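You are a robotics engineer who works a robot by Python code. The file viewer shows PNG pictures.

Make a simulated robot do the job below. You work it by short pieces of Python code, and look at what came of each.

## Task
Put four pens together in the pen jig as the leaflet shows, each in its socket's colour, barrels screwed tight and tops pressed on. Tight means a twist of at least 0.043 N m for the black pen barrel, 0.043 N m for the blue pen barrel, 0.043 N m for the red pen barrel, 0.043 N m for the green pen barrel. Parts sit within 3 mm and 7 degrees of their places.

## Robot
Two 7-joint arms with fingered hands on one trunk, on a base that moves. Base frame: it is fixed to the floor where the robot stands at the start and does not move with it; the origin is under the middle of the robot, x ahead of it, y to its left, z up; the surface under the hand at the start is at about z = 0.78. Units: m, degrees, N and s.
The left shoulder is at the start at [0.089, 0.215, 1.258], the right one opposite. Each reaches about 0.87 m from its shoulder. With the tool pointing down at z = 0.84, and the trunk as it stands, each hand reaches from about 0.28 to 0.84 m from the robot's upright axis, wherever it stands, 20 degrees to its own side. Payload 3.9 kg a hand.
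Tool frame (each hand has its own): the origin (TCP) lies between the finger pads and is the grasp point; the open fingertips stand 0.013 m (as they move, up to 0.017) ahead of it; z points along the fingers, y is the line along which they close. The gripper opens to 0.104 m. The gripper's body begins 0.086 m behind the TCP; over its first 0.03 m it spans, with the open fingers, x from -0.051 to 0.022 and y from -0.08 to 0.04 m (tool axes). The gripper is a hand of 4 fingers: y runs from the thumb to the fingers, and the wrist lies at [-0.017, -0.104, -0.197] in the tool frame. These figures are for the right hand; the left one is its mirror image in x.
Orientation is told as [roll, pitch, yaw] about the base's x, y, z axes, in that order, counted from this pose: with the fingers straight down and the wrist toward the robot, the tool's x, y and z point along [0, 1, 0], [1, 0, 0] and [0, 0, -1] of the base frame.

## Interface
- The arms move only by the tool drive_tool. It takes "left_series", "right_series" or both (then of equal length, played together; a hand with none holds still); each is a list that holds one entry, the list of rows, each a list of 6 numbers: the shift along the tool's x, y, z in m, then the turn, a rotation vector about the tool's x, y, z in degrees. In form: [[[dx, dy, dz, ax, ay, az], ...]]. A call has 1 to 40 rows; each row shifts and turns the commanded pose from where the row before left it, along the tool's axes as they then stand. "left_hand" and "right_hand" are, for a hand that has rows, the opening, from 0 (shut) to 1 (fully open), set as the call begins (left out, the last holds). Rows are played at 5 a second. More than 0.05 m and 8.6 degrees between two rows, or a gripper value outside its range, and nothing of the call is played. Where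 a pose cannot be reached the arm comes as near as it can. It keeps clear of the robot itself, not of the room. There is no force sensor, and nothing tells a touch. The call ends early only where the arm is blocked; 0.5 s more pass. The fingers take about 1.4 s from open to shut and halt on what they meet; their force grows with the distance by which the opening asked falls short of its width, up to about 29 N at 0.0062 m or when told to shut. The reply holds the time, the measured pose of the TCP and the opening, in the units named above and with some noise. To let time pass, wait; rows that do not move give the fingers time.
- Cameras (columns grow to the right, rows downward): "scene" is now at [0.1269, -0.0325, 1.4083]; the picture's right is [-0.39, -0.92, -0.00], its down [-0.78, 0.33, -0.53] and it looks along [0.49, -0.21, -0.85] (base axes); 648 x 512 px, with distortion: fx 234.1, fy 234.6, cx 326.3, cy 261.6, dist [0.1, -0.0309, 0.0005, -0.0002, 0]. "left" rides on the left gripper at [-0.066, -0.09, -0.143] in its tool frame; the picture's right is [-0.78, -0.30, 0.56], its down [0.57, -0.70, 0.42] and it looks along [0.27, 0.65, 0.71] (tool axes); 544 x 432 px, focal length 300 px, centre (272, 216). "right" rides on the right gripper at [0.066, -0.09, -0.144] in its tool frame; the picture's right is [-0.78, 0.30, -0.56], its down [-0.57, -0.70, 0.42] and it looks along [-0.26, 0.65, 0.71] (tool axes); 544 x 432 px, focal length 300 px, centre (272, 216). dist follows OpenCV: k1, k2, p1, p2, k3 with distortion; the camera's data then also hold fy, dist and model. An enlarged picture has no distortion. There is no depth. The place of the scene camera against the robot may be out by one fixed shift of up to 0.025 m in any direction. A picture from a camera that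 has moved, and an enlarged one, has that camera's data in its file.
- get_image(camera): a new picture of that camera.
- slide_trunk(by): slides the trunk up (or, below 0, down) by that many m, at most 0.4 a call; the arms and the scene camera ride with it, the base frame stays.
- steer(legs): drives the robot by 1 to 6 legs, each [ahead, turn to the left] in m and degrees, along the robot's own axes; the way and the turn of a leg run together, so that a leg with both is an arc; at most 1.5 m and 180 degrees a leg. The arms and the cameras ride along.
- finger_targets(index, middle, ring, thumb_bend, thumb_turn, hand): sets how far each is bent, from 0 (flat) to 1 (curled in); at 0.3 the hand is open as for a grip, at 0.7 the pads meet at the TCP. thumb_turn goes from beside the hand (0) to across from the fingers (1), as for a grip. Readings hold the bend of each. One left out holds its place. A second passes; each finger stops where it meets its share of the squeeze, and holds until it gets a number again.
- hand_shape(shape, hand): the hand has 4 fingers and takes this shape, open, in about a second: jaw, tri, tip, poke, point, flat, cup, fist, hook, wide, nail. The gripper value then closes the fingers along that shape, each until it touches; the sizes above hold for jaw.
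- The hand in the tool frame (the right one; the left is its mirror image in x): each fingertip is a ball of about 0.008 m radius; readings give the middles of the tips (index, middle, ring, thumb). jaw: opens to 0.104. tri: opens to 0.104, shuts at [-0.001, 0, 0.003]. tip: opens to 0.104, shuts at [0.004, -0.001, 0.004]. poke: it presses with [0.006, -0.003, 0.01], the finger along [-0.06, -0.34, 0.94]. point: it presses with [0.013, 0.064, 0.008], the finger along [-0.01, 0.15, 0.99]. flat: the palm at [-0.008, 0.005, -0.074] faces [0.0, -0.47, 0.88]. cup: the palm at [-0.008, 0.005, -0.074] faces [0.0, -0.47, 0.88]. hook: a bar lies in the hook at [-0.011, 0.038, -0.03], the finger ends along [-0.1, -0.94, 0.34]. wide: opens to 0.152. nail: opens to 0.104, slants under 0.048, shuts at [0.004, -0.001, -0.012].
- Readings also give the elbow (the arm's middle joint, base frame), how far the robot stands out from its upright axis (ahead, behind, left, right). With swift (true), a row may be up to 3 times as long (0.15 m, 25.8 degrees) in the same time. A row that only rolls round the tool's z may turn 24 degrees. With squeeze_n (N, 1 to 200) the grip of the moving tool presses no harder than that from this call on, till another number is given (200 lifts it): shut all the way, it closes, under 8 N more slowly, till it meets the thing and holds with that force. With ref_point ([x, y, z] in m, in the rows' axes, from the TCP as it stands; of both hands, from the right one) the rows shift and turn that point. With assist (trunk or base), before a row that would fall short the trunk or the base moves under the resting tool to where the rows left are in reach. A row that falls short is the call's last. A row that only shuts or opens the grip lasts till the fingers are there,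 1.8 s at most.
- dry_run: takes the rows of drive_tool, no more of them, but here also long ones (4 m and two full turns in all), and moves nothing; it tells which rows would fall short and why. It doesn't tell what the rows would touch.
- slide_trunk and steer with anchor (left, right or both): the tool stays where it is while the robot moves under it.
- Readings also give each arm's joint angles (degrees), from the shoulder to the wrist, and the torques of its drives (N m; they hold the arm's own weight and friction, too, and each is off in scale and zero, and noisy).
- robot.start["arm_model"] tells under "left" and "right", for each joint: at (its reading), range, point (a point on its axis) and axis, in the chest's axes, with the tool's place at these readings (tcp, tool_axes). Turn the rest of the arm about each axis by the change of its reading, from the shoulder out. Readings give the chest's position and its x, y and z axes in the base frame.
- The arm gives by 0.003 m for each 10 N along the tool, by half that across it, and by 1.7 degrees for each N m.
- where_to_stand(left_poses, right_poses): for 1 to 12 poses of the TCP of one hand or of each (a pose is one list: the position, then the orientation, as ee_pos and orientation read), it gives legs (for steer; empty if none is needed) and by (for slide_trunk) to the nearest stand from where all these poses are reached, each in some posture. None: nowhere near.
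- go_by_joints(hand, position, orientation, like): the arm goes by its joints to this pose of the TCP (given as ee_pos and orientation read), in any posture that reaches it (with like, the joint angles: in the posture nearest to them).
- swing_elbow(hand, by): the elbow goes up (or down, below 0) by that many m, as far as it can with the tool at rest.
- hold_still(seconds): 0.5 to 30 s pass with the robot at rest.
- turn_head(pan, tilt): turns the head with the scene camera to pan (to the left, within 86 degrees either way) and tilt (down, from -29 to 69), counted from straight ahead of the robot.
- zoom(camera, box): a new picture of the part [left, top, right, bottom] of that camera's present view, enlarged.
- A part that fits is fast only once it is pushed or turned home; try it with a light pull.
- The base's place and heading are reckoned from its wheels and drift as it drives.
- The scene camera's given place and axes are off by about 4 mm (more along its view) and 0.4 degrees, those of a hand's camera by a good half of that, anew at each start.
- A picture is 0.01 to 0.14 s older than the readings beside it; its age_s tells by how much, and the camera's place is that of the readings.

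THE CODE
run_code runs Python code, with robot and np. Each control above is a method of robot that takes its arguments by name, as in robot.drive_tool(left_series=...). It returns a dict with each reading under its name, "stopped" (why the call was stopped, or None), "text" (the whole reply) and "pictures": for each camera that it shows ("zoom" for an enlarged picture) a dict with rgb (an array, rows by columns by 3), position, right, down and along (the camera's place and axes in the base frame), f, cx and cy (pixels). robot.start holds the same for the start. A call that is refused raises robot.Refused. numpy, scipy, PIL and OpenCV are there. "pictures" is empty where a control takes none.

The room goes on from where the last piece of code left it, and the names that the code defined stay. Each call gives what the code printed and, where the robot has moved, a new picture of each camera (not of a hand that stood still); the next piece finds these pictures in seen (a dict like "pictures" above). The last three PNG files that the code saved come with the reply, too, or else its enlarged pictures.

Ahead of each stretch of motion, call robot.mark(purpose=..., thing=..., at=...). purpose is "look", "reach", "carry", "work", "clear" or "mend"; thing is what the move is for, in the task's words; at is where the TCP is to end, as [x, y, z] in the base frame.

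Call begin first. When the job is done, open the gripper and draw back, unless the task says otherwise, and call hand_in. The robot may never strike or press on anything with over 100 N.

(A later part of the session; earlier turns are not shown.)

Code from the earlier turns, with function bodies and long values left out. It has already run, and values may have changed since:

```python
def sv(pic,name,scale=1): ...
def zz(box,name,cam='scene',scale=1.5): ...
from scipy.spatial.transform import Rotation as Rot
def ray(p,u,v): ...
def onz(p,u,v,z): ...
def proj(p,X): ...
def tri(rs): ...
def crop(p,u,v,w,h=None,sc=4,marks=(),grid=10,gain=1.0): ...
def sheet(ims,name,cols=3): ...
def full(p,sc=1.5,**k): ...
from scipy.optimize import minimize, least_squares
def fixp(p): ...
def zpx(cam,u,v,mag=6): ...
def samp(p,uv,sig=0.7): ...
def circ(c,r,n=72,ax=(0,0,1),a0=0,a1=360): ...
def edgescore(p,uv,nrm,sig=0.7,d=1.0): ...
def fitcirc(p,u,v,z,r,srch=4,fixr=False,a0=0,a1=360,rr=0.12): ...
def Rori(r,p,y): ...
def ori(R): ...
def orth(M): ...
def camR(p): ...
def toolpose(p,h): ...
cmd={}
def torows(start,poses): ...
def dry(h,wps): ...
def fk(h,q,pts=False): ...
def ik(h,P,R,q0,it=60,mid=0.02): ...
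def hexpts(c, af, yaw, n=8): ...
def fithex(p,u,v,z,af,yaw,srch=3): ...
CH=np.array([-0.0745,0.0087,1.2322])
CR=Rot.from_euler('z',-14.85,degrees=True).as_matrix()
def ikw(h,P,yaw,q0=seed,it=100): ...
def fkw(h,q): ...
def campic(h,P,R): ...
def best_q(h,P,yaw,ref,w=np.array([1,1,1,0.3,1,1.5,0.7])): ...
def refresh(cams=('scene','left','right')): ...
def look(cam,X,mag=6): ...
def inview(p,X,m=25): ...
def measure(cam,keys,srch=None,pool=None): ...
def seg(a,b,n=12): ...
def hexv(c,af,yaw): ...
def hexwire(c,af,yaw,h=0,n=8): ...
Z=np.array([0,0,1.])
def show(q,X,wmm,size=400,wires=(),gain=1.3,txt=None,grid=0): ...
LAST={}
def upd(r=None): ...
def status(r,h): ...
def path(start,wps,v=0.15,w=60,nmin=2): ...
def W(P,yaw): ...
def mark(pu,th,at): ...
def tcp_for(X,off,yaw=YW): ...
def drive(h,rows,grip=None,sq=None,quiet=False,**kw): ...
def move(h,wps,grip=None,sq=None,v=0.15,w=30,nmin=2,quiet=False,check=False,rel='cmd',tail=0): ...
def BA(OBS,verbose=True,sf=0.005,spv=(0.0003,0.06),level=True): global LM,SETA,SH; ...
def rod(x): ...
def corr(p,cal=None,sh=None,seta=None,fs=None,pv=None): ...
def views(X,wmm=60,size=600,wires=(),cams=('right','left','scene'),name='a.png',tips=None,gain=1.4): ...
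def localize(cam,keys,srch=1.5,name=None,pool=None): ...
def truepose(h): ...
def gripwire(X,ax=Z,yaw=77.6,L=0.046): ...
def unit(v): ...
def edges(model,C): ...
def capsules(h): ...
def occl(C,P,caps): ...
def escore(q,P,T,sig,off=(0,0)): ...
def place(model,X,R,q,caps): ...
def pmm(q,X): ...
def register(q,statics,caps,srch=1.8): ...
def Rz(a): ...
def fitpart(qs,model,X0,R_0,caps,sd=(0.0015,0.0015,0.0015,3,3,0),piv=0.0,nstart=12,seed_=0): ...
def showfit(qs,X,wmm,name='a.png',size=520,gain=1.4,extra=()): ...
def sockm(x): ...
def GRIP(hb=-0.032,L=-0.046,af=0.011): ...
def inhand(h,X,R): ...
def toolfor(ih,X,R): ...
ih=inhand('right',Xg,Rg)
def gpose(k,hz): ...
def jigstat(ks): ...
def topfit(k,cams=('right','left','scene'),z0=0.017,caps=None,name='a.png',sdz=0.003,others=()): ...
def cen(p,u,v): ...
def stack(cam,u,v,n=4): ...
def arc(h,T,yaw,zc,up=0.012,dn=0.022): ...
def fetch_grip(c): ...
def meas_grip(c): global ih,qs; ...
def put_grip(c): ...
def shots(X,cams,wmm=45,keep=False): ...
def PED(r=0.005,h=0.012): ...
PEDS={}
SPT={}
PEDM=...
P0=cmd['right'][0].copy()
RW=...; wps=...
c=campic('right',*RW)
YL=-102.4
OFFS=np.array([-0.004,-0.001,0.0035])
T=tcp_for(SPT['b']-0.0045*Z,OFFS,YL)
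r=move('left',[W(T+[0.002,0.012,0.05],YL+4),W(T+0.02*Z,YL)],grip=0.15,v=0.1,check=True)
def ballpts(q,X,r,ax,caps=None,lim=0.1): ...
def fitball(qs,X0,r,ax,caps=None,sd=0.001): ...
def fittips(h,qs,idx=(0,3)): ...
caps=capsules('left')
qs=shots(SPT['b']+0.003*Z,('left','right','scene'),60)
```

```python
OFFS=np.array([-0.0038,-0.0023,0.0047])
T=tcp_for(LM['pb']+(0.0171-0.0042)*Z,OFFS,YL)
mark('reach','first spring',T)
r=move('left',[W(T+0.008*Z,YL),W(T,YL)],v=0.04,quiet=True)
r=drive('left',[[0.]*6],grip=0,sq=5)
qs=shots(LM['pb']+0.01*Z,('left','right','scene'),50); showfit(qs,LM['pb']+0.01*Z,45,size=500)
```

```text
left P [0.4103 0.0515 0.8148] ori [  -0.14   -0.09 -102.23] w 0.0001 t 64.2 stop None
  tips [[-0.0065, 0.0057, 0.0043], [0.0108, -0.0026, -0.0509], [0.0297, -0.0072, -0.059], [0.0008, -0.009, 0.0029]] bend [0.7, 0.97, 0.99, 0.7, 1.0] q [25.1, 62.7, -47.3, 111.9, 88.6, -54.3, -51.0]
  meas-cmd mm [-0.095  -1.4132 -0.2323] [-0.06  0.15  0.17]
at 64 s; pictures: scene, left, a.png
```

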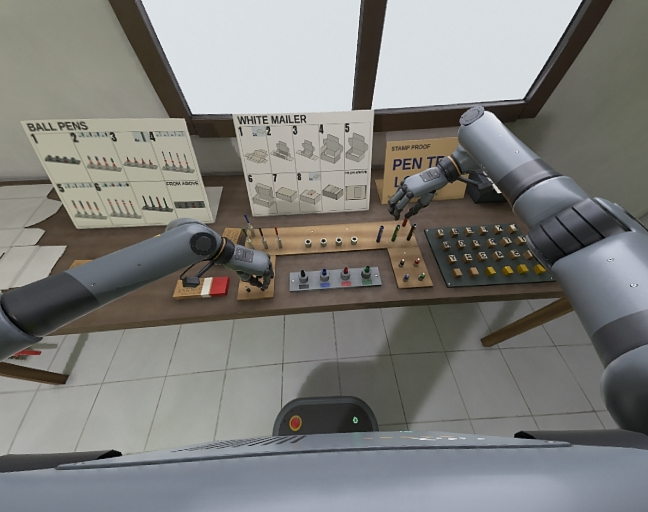

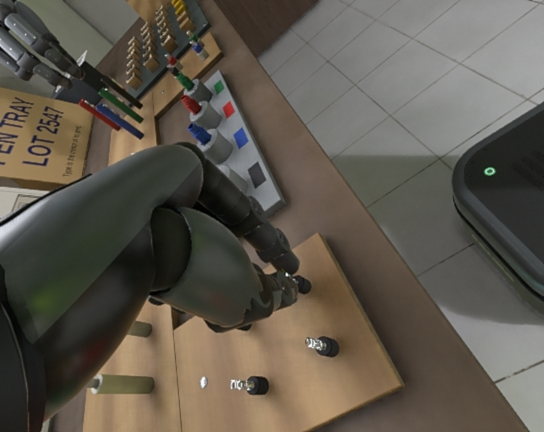

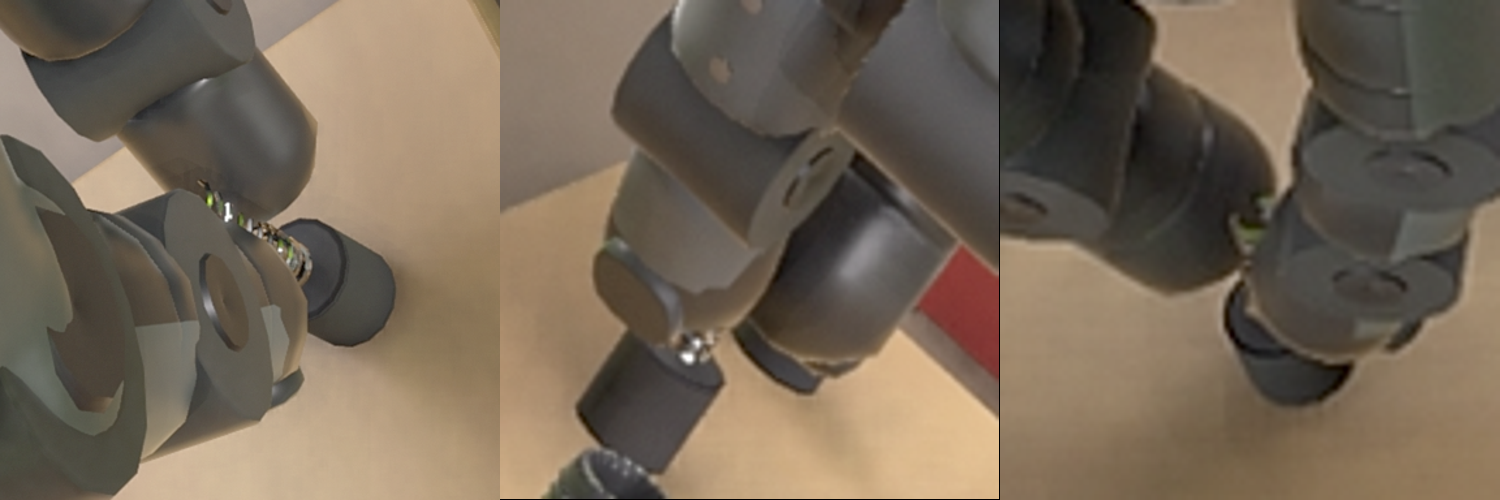

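```python
P0=cmd['left'][0].copy()
mark('carry','first spring',tcp_for(LM['TK']+0.028*Z,OFFS,YL))
r=move('left',[W(P0+0.030*Z,YL)],v=0.05)
qs=shots(LM['pb']+0.028*Z,('left','right','scene'),70); showfit(qs,LM['pb']+0.028*Z,65,size=600)
```

```text
left P [0.4107 0.052  0.8436] ori [  -0.27   -0.17 -102.2 ] w 0.0001 t 65.6 stop None
  tips [[-0.0072, 0.0047, 0.0042], [0.0107, -0.002, -0.0551], [0.0297, -0.0051, -0.0635], [0.0008, -0.009, 0.0029]] bend [0.7, 1.0, 1.0, 0.7, 1.0] q [25.7, 65.4, -44.9, 115.4, 90.4, -56.0, -48.7]
  meas-cmd mm [ 0.2941 -0.9139 -1.4585] [-0.11  0.3   0.2 ]
  err mm [ 0.2941 -0.9139 -1.4585] rows 5
at 66 s; pictures: scene, left, a.png
```

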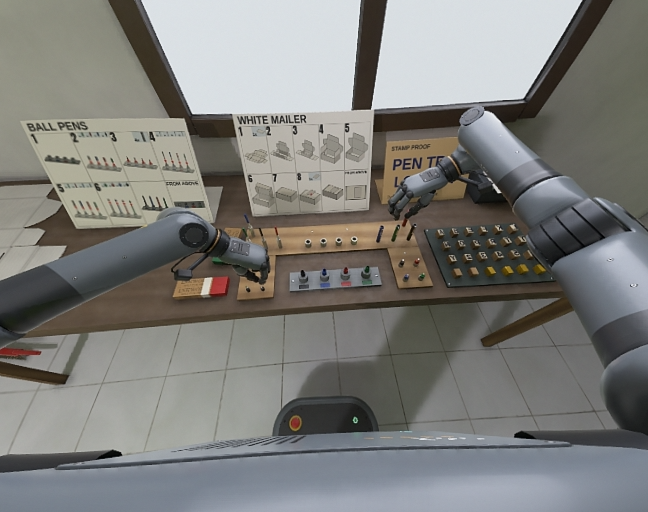

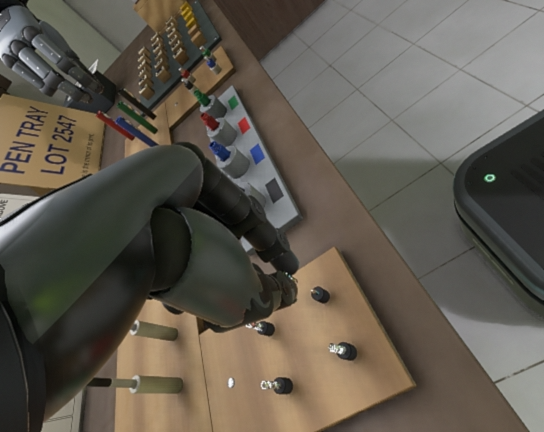

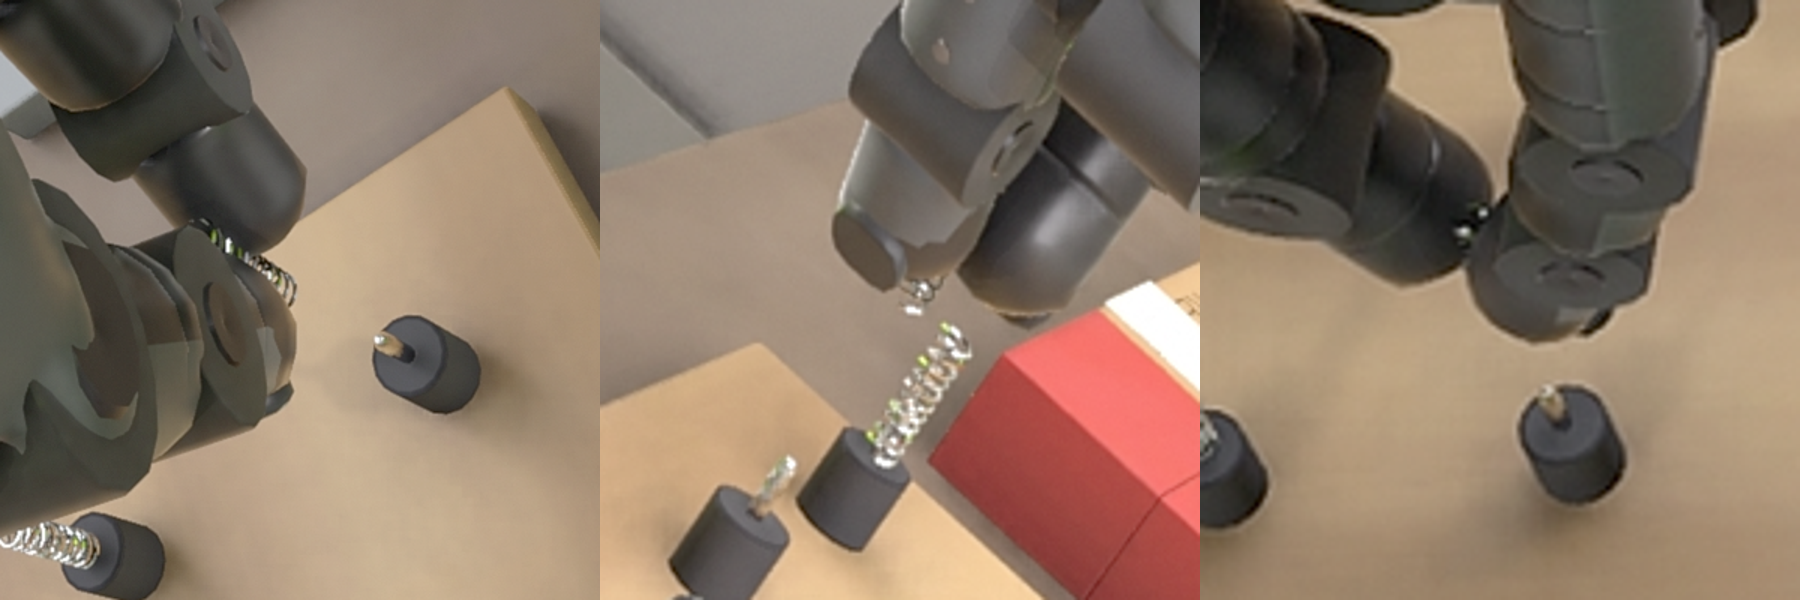

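```python
SL=0.0173
SPRM=[('sil',-0.002,0.0022,-SL+0.0005,0.0022,30),('near',-SL+0.0003,0.0022,28)]
GTOP=[('circ',0,0.0035,40),('far',-0.0003,0.0042,24),('hexnear',-0.008,0.011),('hexv',-0.009,0.011,-0.020)]
def gstat(c): return [(GTOP,LM['T'+c],Rz(77.6)),([('near',0.0008,0.0136,40)],LM['H'+c],Rz(77.6))]
def meas_spring(c,X0=None):
    global ih,qs
    caps=[(a,b,r_*0.93) for a,b,r_ in capsules('left')]; P,R=cmd['left']; G_=LM['T'+c]
    qs=shots(G_+0.002*Z,['left','right','scene'],42)
    for q in qs: register(q,gstat(c),capsules('left'),2.5)
    X0=P+R@(OFFS-[0,0,0.0042]) if X0 is None else X0
    Xs,Rs=fitpart(qs[:2],SPRM,X0,np.eye(3),caps,sd=(0.0008,0.0008,0.0007,3,3,0),piv=-0.004)
    ih=inhand('left',Xs,Rs); foot=Xs-Rs@Z*SL
    print('foot rel',((foot-G_)*1e3).round(2),'rot',np.degrees(Rot.from_matrix(Rs).as_rotvec()).round(1),'inhand',ih[0],[q.get('psc') for q in qs],[(q['reg'][0].round(1),round(q['reg'][1],2)) for q in qs])
    for q in qs: q['part']=np.vstack([circ(foot,0.0022,16,ax=Rs@Z),circ(Xs,0.0022,16,ax=Rs@Z)]+([q['part']] if 'part' in q else []))
    sheet([show(q,G_+0.005*Z,30,600,[q['part'],q['static']],gain=1.5) for q in qs],'a.png',3)
T1=tcp_for(LM['TK']+(0.004+SL-0.0042)*Z,OFFS,YL)
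mark('carry','first spring',T1)
r=move('left',arc('left',T1,YL,T1[2]+0.010),v=0.1,quiet=True)
meas_spring('K')
```

```text
foot rel [ 0.27 -0.69  3.97] rot [-0.9 -1.7  0. ] inhand [-0.0039 -0.0018  0.0005] [(0.64, 27), (0.39, 30), None] [(array([0.2, 0.6]), np.float64(0.37)), (array([-0.8,  1.4]), np.float64(0.55)), (array([0.1, 0.4]), np.float64(0.51))]
at 68 s; pictures: scene, left, a.png
```

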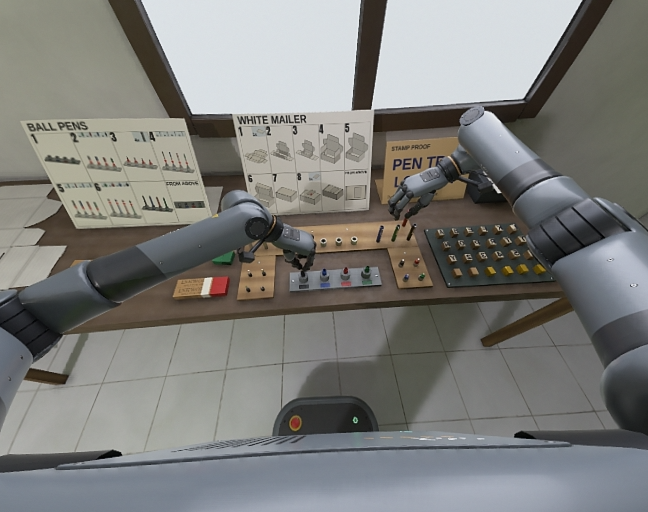

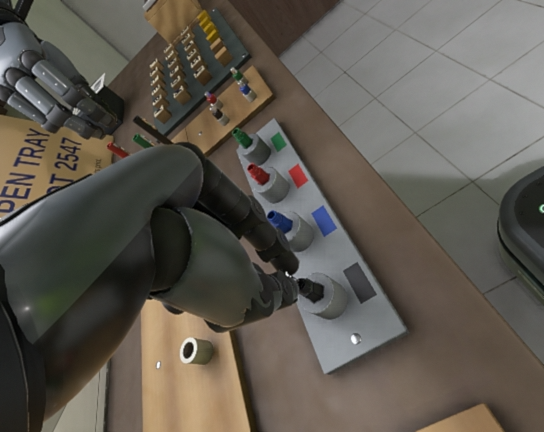

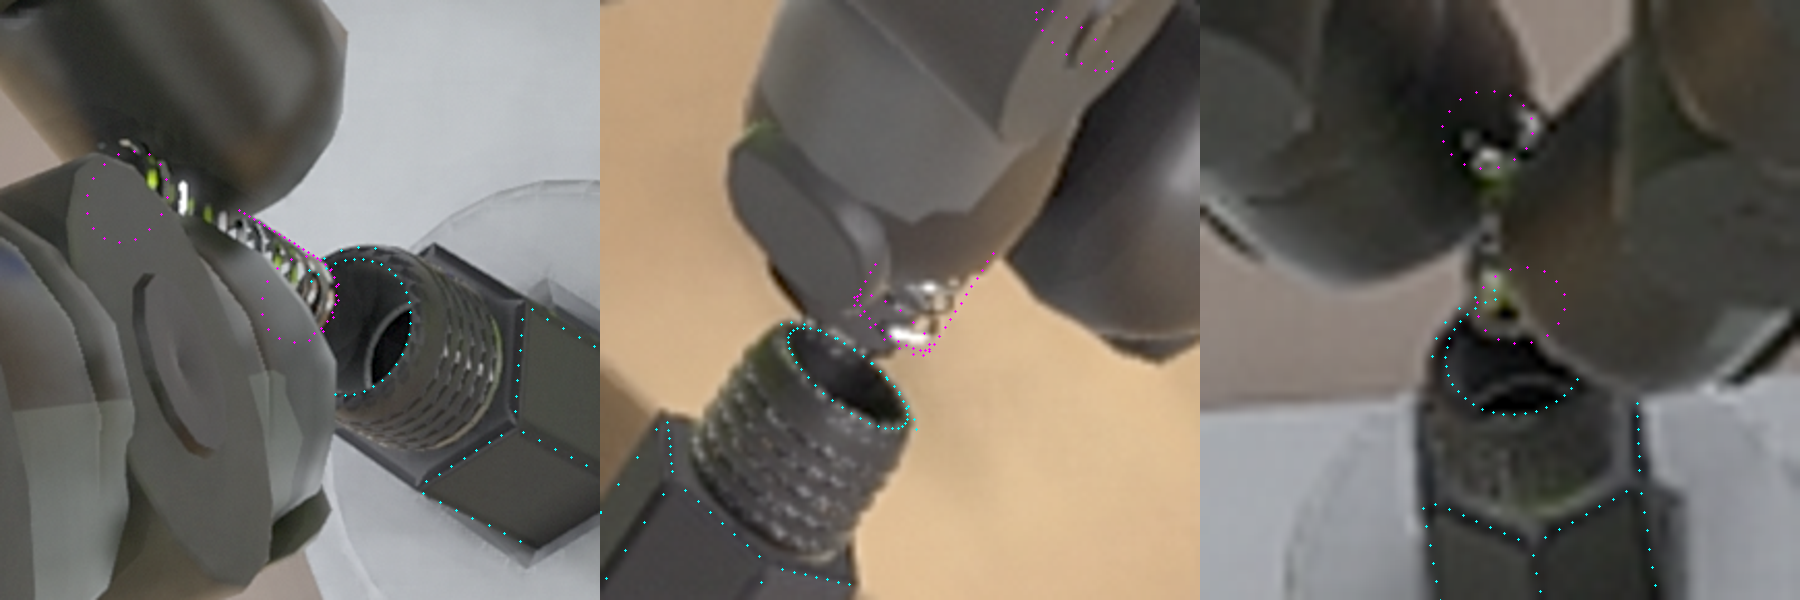

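```python
def spose(c,hz):
    foot=ih[0]-ih[1]@Z*SL; R=cmd['left'][1]
    return (LM['T'+c]+hz*Z-R@foot,R)
def put_spring(c,th):
    mark('carry',th,spose(c,-0.0035)[0])
    move('left',[spose(c,0.0015),spose(c,-0.0035)],v=0.012,quiet=True,tail=1)
    mark('clear',th,cmd['left'][0]+0.02*Z)
    drive('left',[[0.]*6],grip=0.15)
put_spring('K','first spring')
qs=shots(LM['TK'],['left','right','scene'],35); showfit(qs,LM['TK']+0.002*Z,30,size=500,gain=1.8)
```

```text
left P [ 0.4109 -0.0664  0.8478] ori [  -0.25   -0.03 -102.19] w 0.014 t 70.8 stop None
  tips [[-0.008, 0.0149, 0.0043], [0.0112, -0.0039, -0.0461], [0.0296, -0.0067, -0.0547], [0.0003, -0.0164, 0.0035]] bend [0.64, 0.93, 0.95, 0.64, 1.0] q [36.6, 48.2, -53.2, 108.7, 77.8, -57.9, -34.8]
  meas-cmd mm [ 1.3504 -0.3734 -0.3263] [0.02 0.25 0.21]
at 71 s; pictures: scene, left, a.png
```

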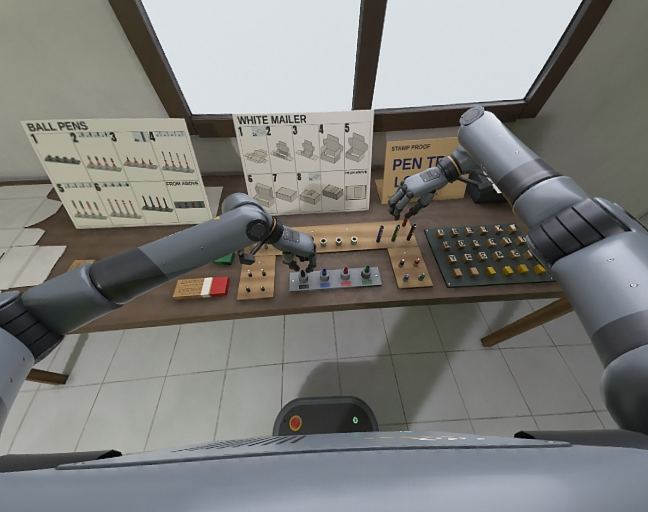

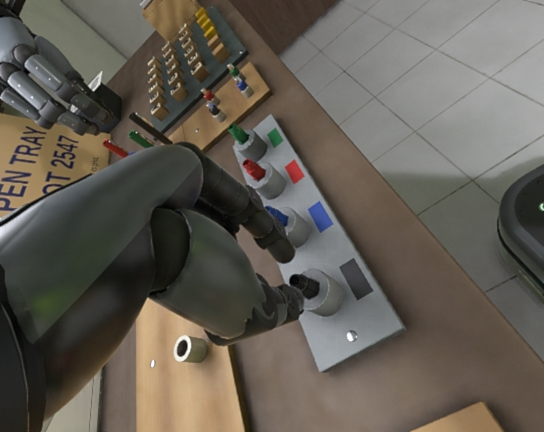

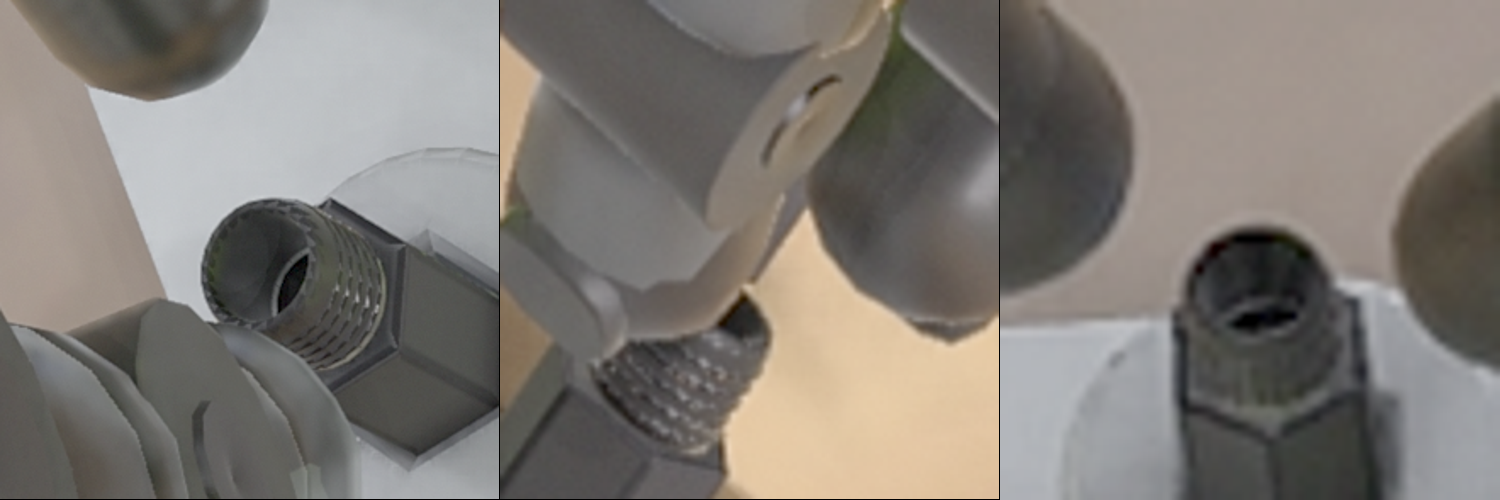

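```python
def reach_spring(n,th):
    global OFFS
    T=tcp_for(LM['p'+n]+(0.0171-0.0040)*Z,OFFS,YL)
    mark('reach',th,T)
    move('left',arc('left',T+0.016*Z,YL,0.868),grip=0.15,v=0.13,quiet=True)
    caps=capsules('left'); X=LM['p'+n]+0.018*Z
    qs=shots(X,('left','right','scene'),60)
    for q in qs: register(q,[(PEDM,LM['p'+n],np.eye(3))],caps,2.5)
    print([(q['reg'][0].round(1),round(q['reg'][1],2)) for q in qs])
    good=[q for q in qs if q['reg'][1]>0.45]
    tp=fittips('left',good); showfit(qs,X,50,'b.png',size=400)
    P,R=cmd['left']; mid=R.T@((tp[0]+tp[1])/2-P)
    off=mid+np.array([-0.00005,-0.0001,0.00005]); print('pinch in tool',off*1e3)
    return off
def take_spring(n,c,th,off):
    T=tcp_for(LM['p'+n]+(0.0171-0.0040)*Z,off,YL)
    mark('reach',th,T); move('left',[W(T+0.008*Z,YL),W(T,YL)],v=0.04,quiet=True)
    drive('left',[[0.]*6],grip=0,sq=5,quiet=True)
    T1=tcp_for(LM['T'+c]+(0.004+SL-0.0042)*Z,OFFS,YL)
    mark('carry',th,T1); move('left',arc('left',T1,YL,T1[2]+0.012,up=0.03),v=0.11,quiet=True)
    meas_spring(c)
off=reach_spring('a','second spring')
```

```text
[(array([1.2, 0.3]), np.float64(0.66)), (array([-0.8,  0.1]), np.float64(0.66)), (array([-0.2, -0.1]), np.float64(0.7))]
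 tip 0 seen in tool [-6.7 14.1  6.1] read [-8.  14.9  4.3] 41.1
 tip 3 seen in tool [  1.5 -17.6   5.1] read [  0.3 -16.4   3.5] 34.0
pinch in tool [-2.6739 -1.8465  5.6784]
at 73 s; pictures: scene, left, b.png
```

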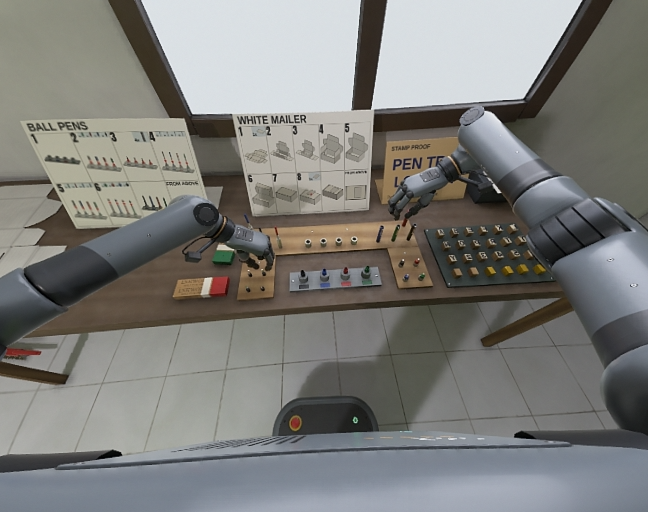

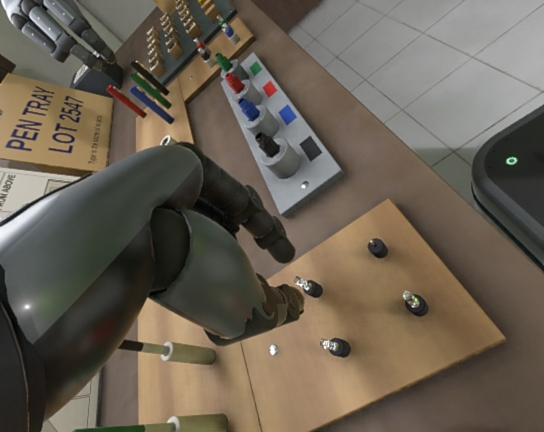

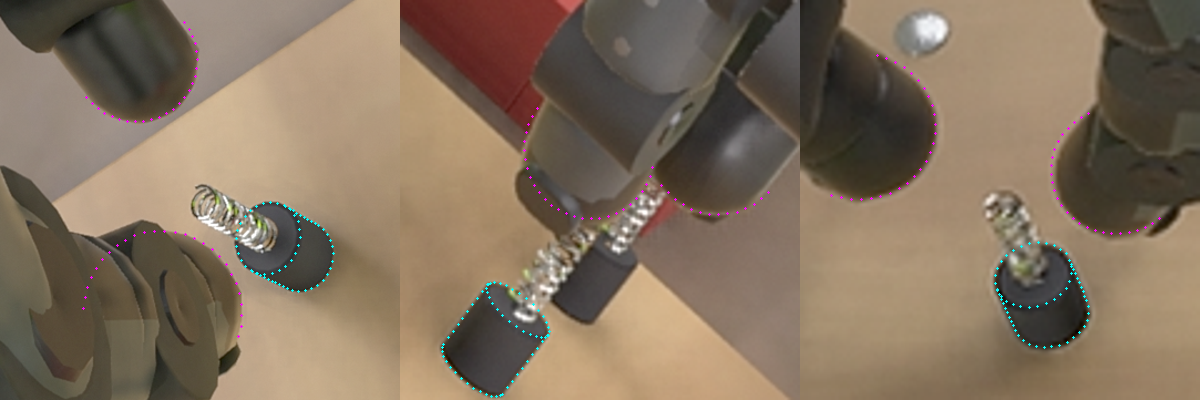

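```python
take_spring('a','B','second spring',off)
```

```text
foot rel [ 1.23 -0.35  4.13] rot [ 0.1 -2.3  0. ] inhand [-0.0032 -0.002   0.0004] [(0.71, 18), (0.43, 32), None] [(array([-0.7, -0.2]), np.float64(0.43)), (array([-0.5,  0.8]), np.float64(0.57)), (array([0.1, 0.5]), np.float64(0.52))]
at 78 s; pictures: scene, left, a.png
```

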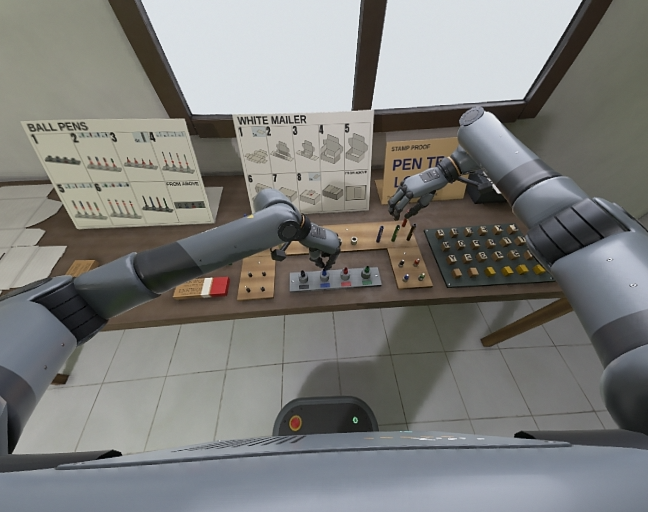

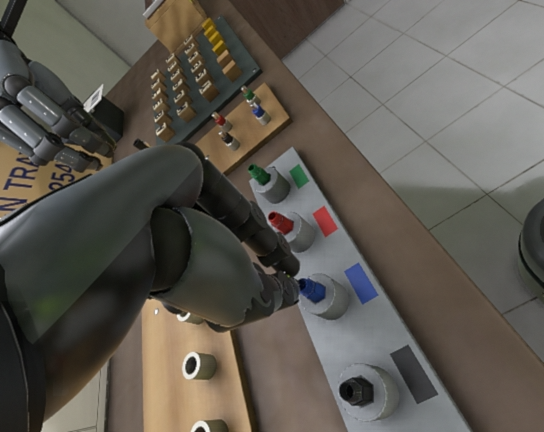

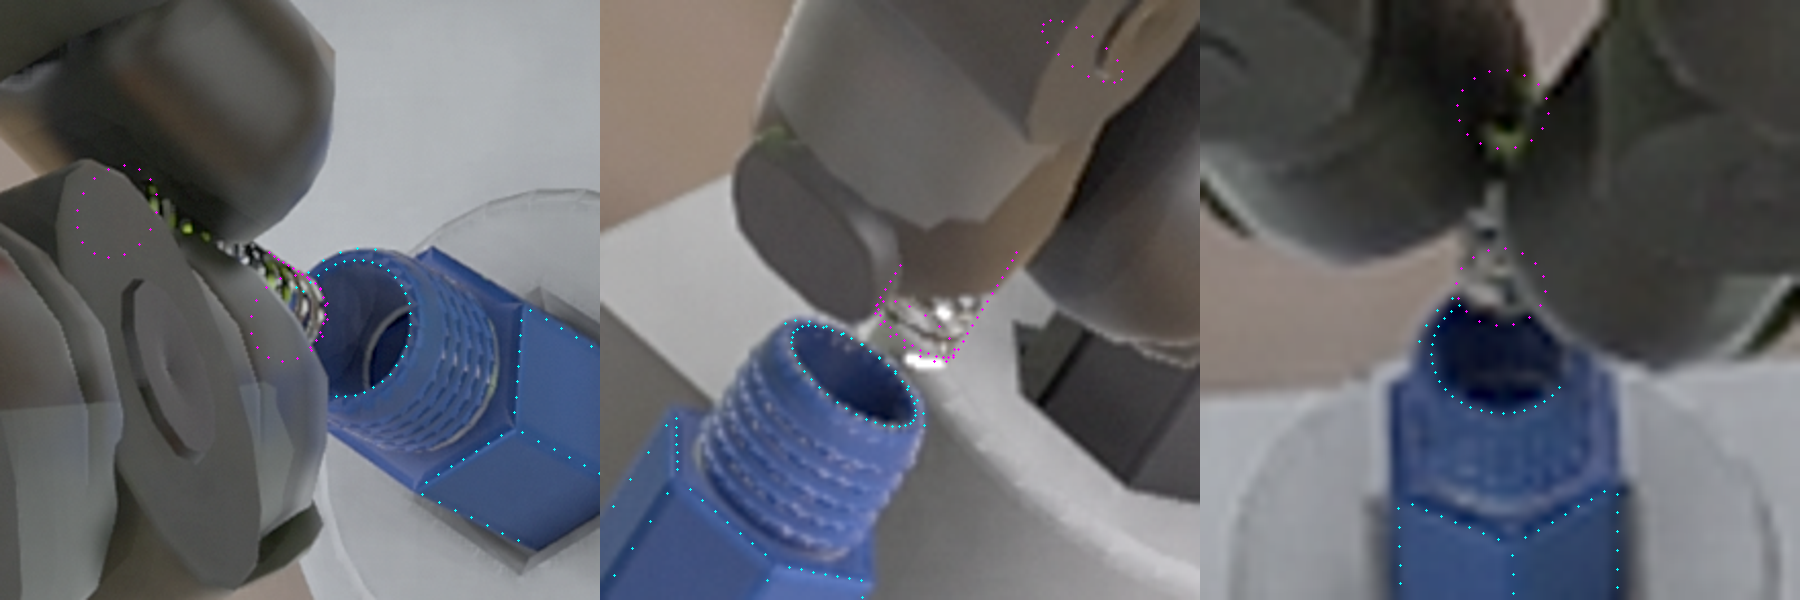

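```python
def bore(cam,c,size=400):
    q=corr(look(cam,LM['T'+c])); d=unit(q['position']-LM['T'+c]); register(q,gstat(c),None,2.5)
    return show(q,LM['T'+c],14,size,gain=2.2,txt='%s %.0f deg'%(c,np.degrees(np.arccos(d[2]))))
i1=bore('left','K')
put_spring('B','second spring')
qs=shots(LM['TB'],['left','right','scene'],35)
sheet([i1]+[show(q,LM['TB']+0.002*Z,30,400,gain=1.8) for q in qs],'a.png',4)
```

```text
left P [ 0.396  -0.1262  0.8486] ori [  -0.18   -0.11 -102.18] w 0.0166 t 81.0 stop None
  tips [[-0.0077, 0.0149, 0.0034], [0.0113, -0.0033, -0.0455], [0.03, -0.0076, -0.0542], [-0.0003, -0.0172, 0.0031]] bend [0.64, 0.93, 0.95, 0.63, 1.0] q [41.0, 39.7, -57.7, 104.8, 72.1, -57.4, -28.2]
  meas-cmd mm [1.2005 0.816  0.7093] [-0.07  0.2   0.22]
at 81 s; pictures: scene, left, a.png
```

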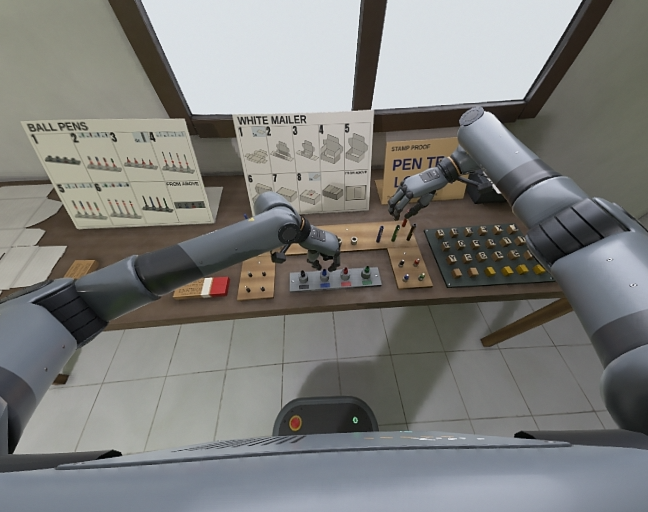

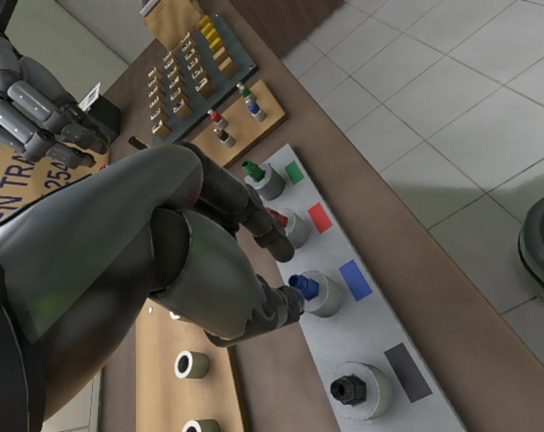

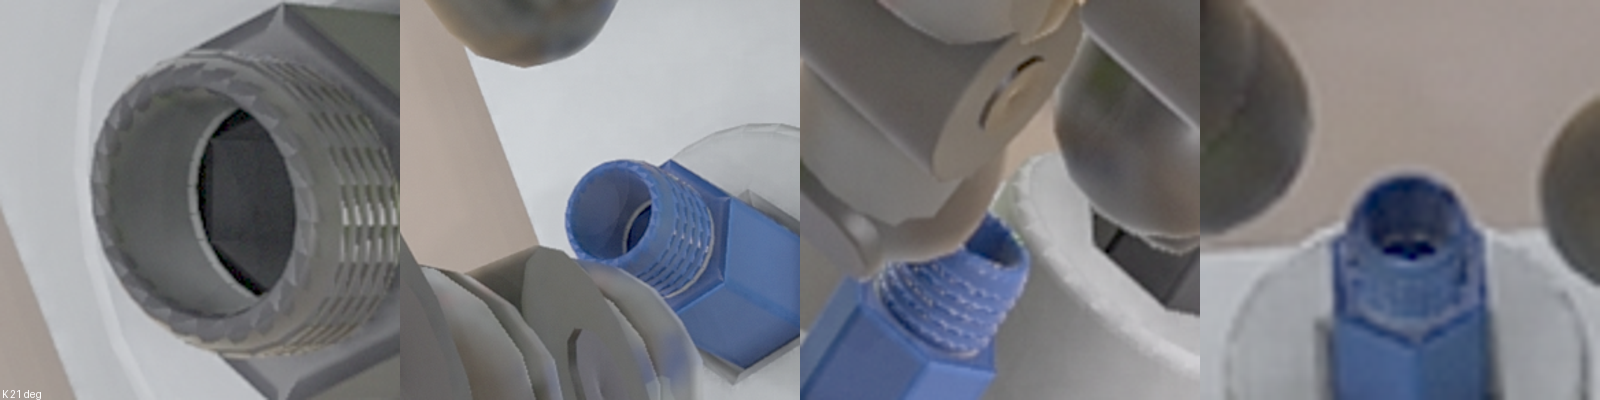

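```python
OFFS=np.array([-0.0034,-0.002,0.0047])
off=reach_spring('d','third spring')
assert np.abs(off-OFFS).max()<0.002
take_spring('d','R','third spring',off)
```

```text
[(array([0.1, 0. ]), np.float64(0.66)), (array([-1.4,  0.7]), np.float64(0.66)), (array([-0.1,  0.3]), np.float64(0.66))]
 tip 0 seen in tool [-8.4 14.3  5.5] read [-7.7 14.9  3.4] 39.3
 tip 3 seen in tool [ -0.6 -17.3   3.7] read [ -0.3 -17.2   3.1] 37.9
pinch in tool [-4.57   -1.5945  4.6615]
foot rel [-0.78 -1.59  3.58] rot [-1.5  1.3  0. ] inhand [-0.0035 -0.0008  0.0009] [(0.48, 22), (0.5, 26), None] [(array([-0.1,  0.6]), np.float64(0.39)), (array([-0.5,  0.6]), np.float64(0.57)), (array([-0.3,  0.1]), np.float64(0.5))]
at 91 s; pictures: scene, left, b.png, a.png
```

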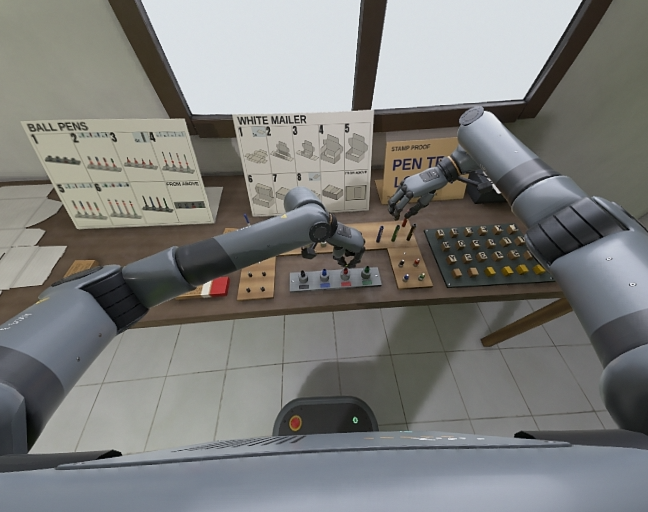

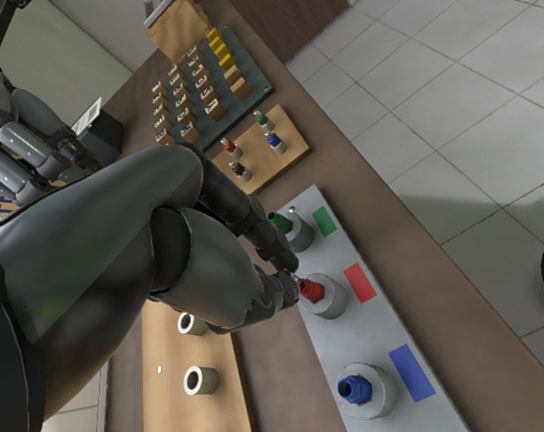

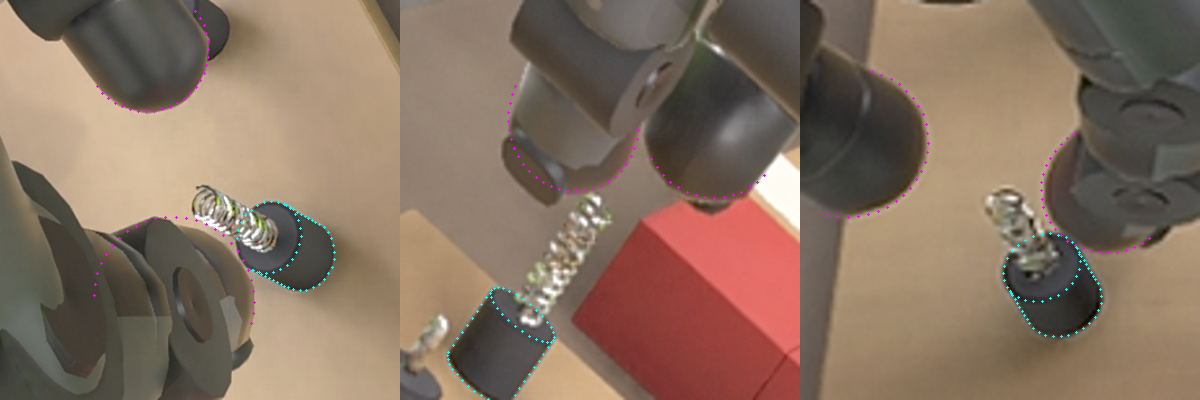

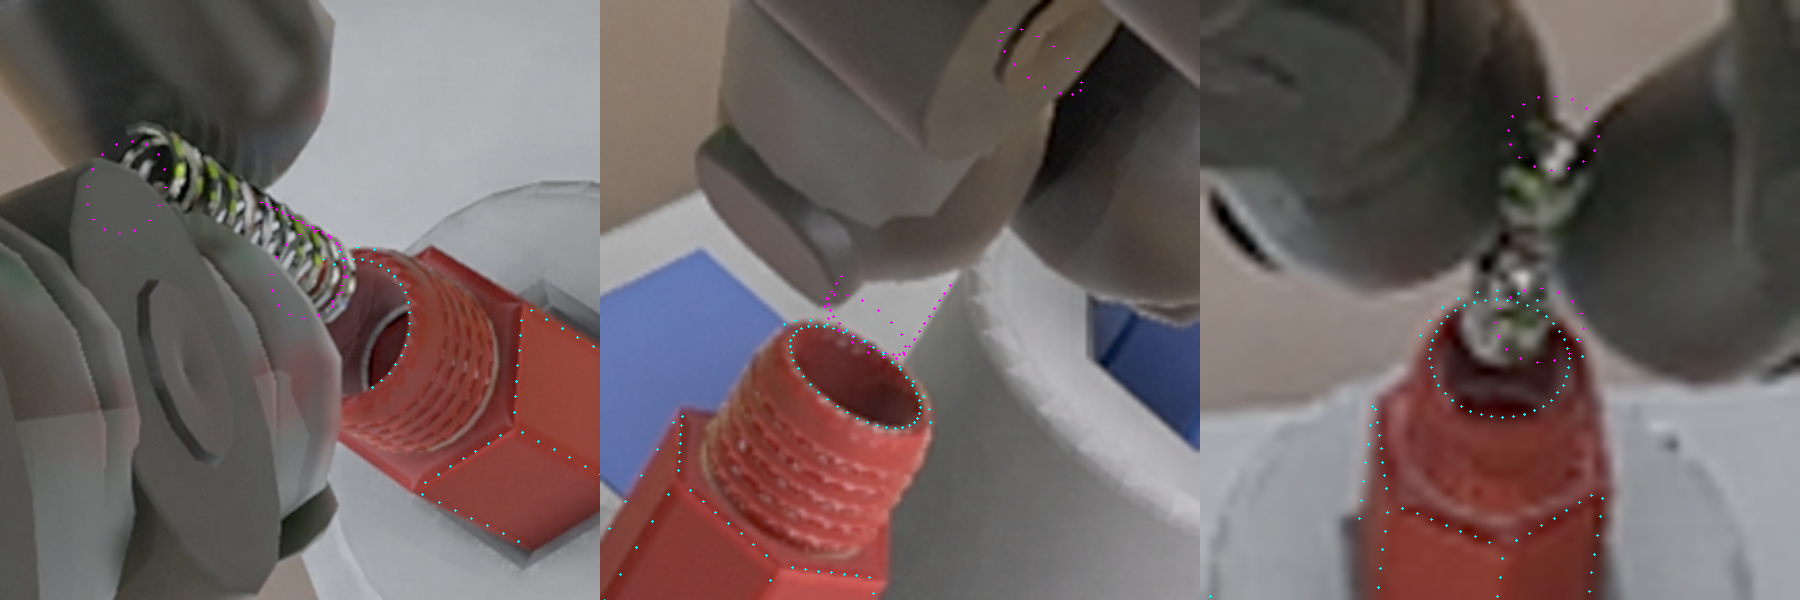

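```python
def disp2uv(q,X,wmm,size,x,y):
    mm=pmm(q,X); u,v=proj(q,X)[0]; w=int(wmm*mm); l,t=int(round(u-w/2)),int(round(v-w/2)); sc=size/w
    return l+x/sc-.5,t+y/sc-.5
G_=LM['TR']; Xc=G_+0.005*Z
top,e1=tri([ray(qs[0],*disp2uv(qs[0],Xc,30,600,152,165)),ray(qs[2],*disp2uv(qs[2],Xc,30,600,353,165))])
foot,e2=tri([ray(qs[0],*disp2uv(qs[0],Xc,30,600,318,283)),ray(qs[2],*disp2uv(qs[2],Xc,30,600,305,325))])
print((top-G_)*1e3,e1,(foot-G_)*1e3,e2,np.linalg.norm(top-foot))
Rs=Rot.align_vectors([unit(top-foot)],[Z])[0].as_matrix(); Xs=foot+Rs@Z*SL
caps=[(a,b,r_*0.85) for a,b,r_ in capsules('left')]
Xs,Rs=fitpart([qs[0],qs[2]],SPRM+[('far',0,0.0022,28)],Xs,Rs,caps,sd=(0.0005,0.0005,0.0007,2,2,0),piv=-0.009); foot=Xs-Rs@Z*SL
print((Xs-G_)*1e3,(foot-G_)*1e3,np.degrees(Rot.from_matrix(Rs).as_rotvec()),inhand('left',Xs,Rs)[0])
sheet([show(q,Xc,30,600,[np.vstack([circ(foot,0.0022,16,ax=Rs@Z),circ(Xs,0.0022,16,ax=Rs@Z)])],gain=1.5) for q in qs],'a.png',3)
```

```text
[-2.3526 -0.4268 21.5105] [np.float64(0.00015870319286181251), np.float64(0.00015870319286191966)] [-1.5836  0.6727  6.009 ] [np.float64(7.875097220126184e-05), np.float64(7.875097220121526e-05)] 0.015559444253721829
[-2.0636 -0.0016 22.6486] [-1.4945  0.3445  5.3615] [ 1.1461 -1.8857  0.0384] [-0.0054 -0.0016 -0.0008]
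at 91 s; pictures: a.png
```

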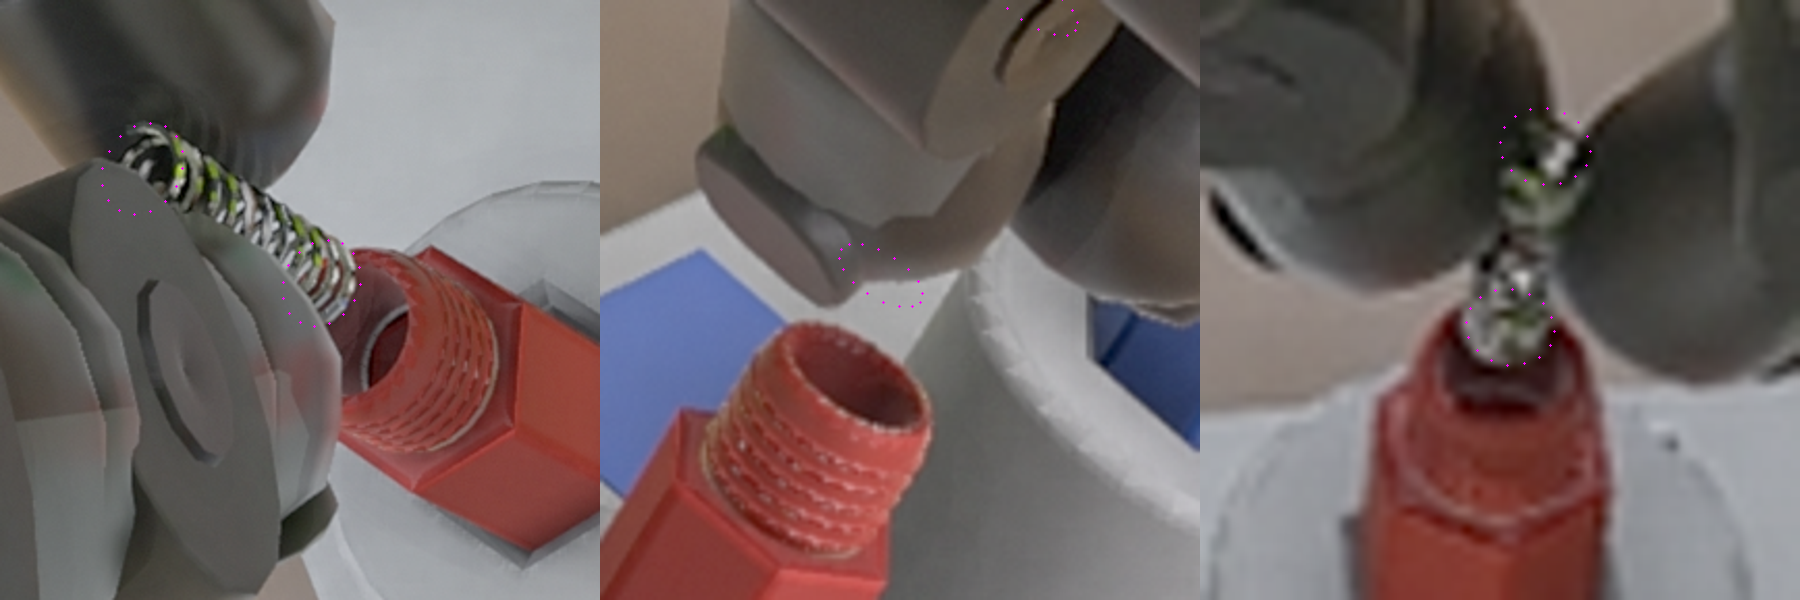

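```python
foot=G_+np.array([-1.9,0.8,6.5])*1e-3; ih=inhand('left',foot+Rs@Z*SL,Rs)
mark('carry','third spring',spose('R',-0.0025)[0])
move('left',[spose('R',0.0012)],v=0.012,quiet=True,tail=1)
def rimview(c,size=600):
    global qs
    qs=shots(LM['T'+c]+0.002*Z,['left','right','scene'],42)
    for q in qs: register(q,gstat(c),capsules('left'),2.5)
    P,R=cmd['left']; Xs=P+R@ih[0]; ax=R@ih[1]@Z
    sheet([show(q,LM['T'+c]+0.003*Z,24,size,[np.vstack([circ(Xs-ax*SL,0.0022,16,ax=ax),circ(Xs,0.0022,16,ax=ax)]),q['static']],gain=1.5) for q in qs],'a.png',3)
rimview('R')
```

```text
at 92 s; pictures: scene, left, a.png
```

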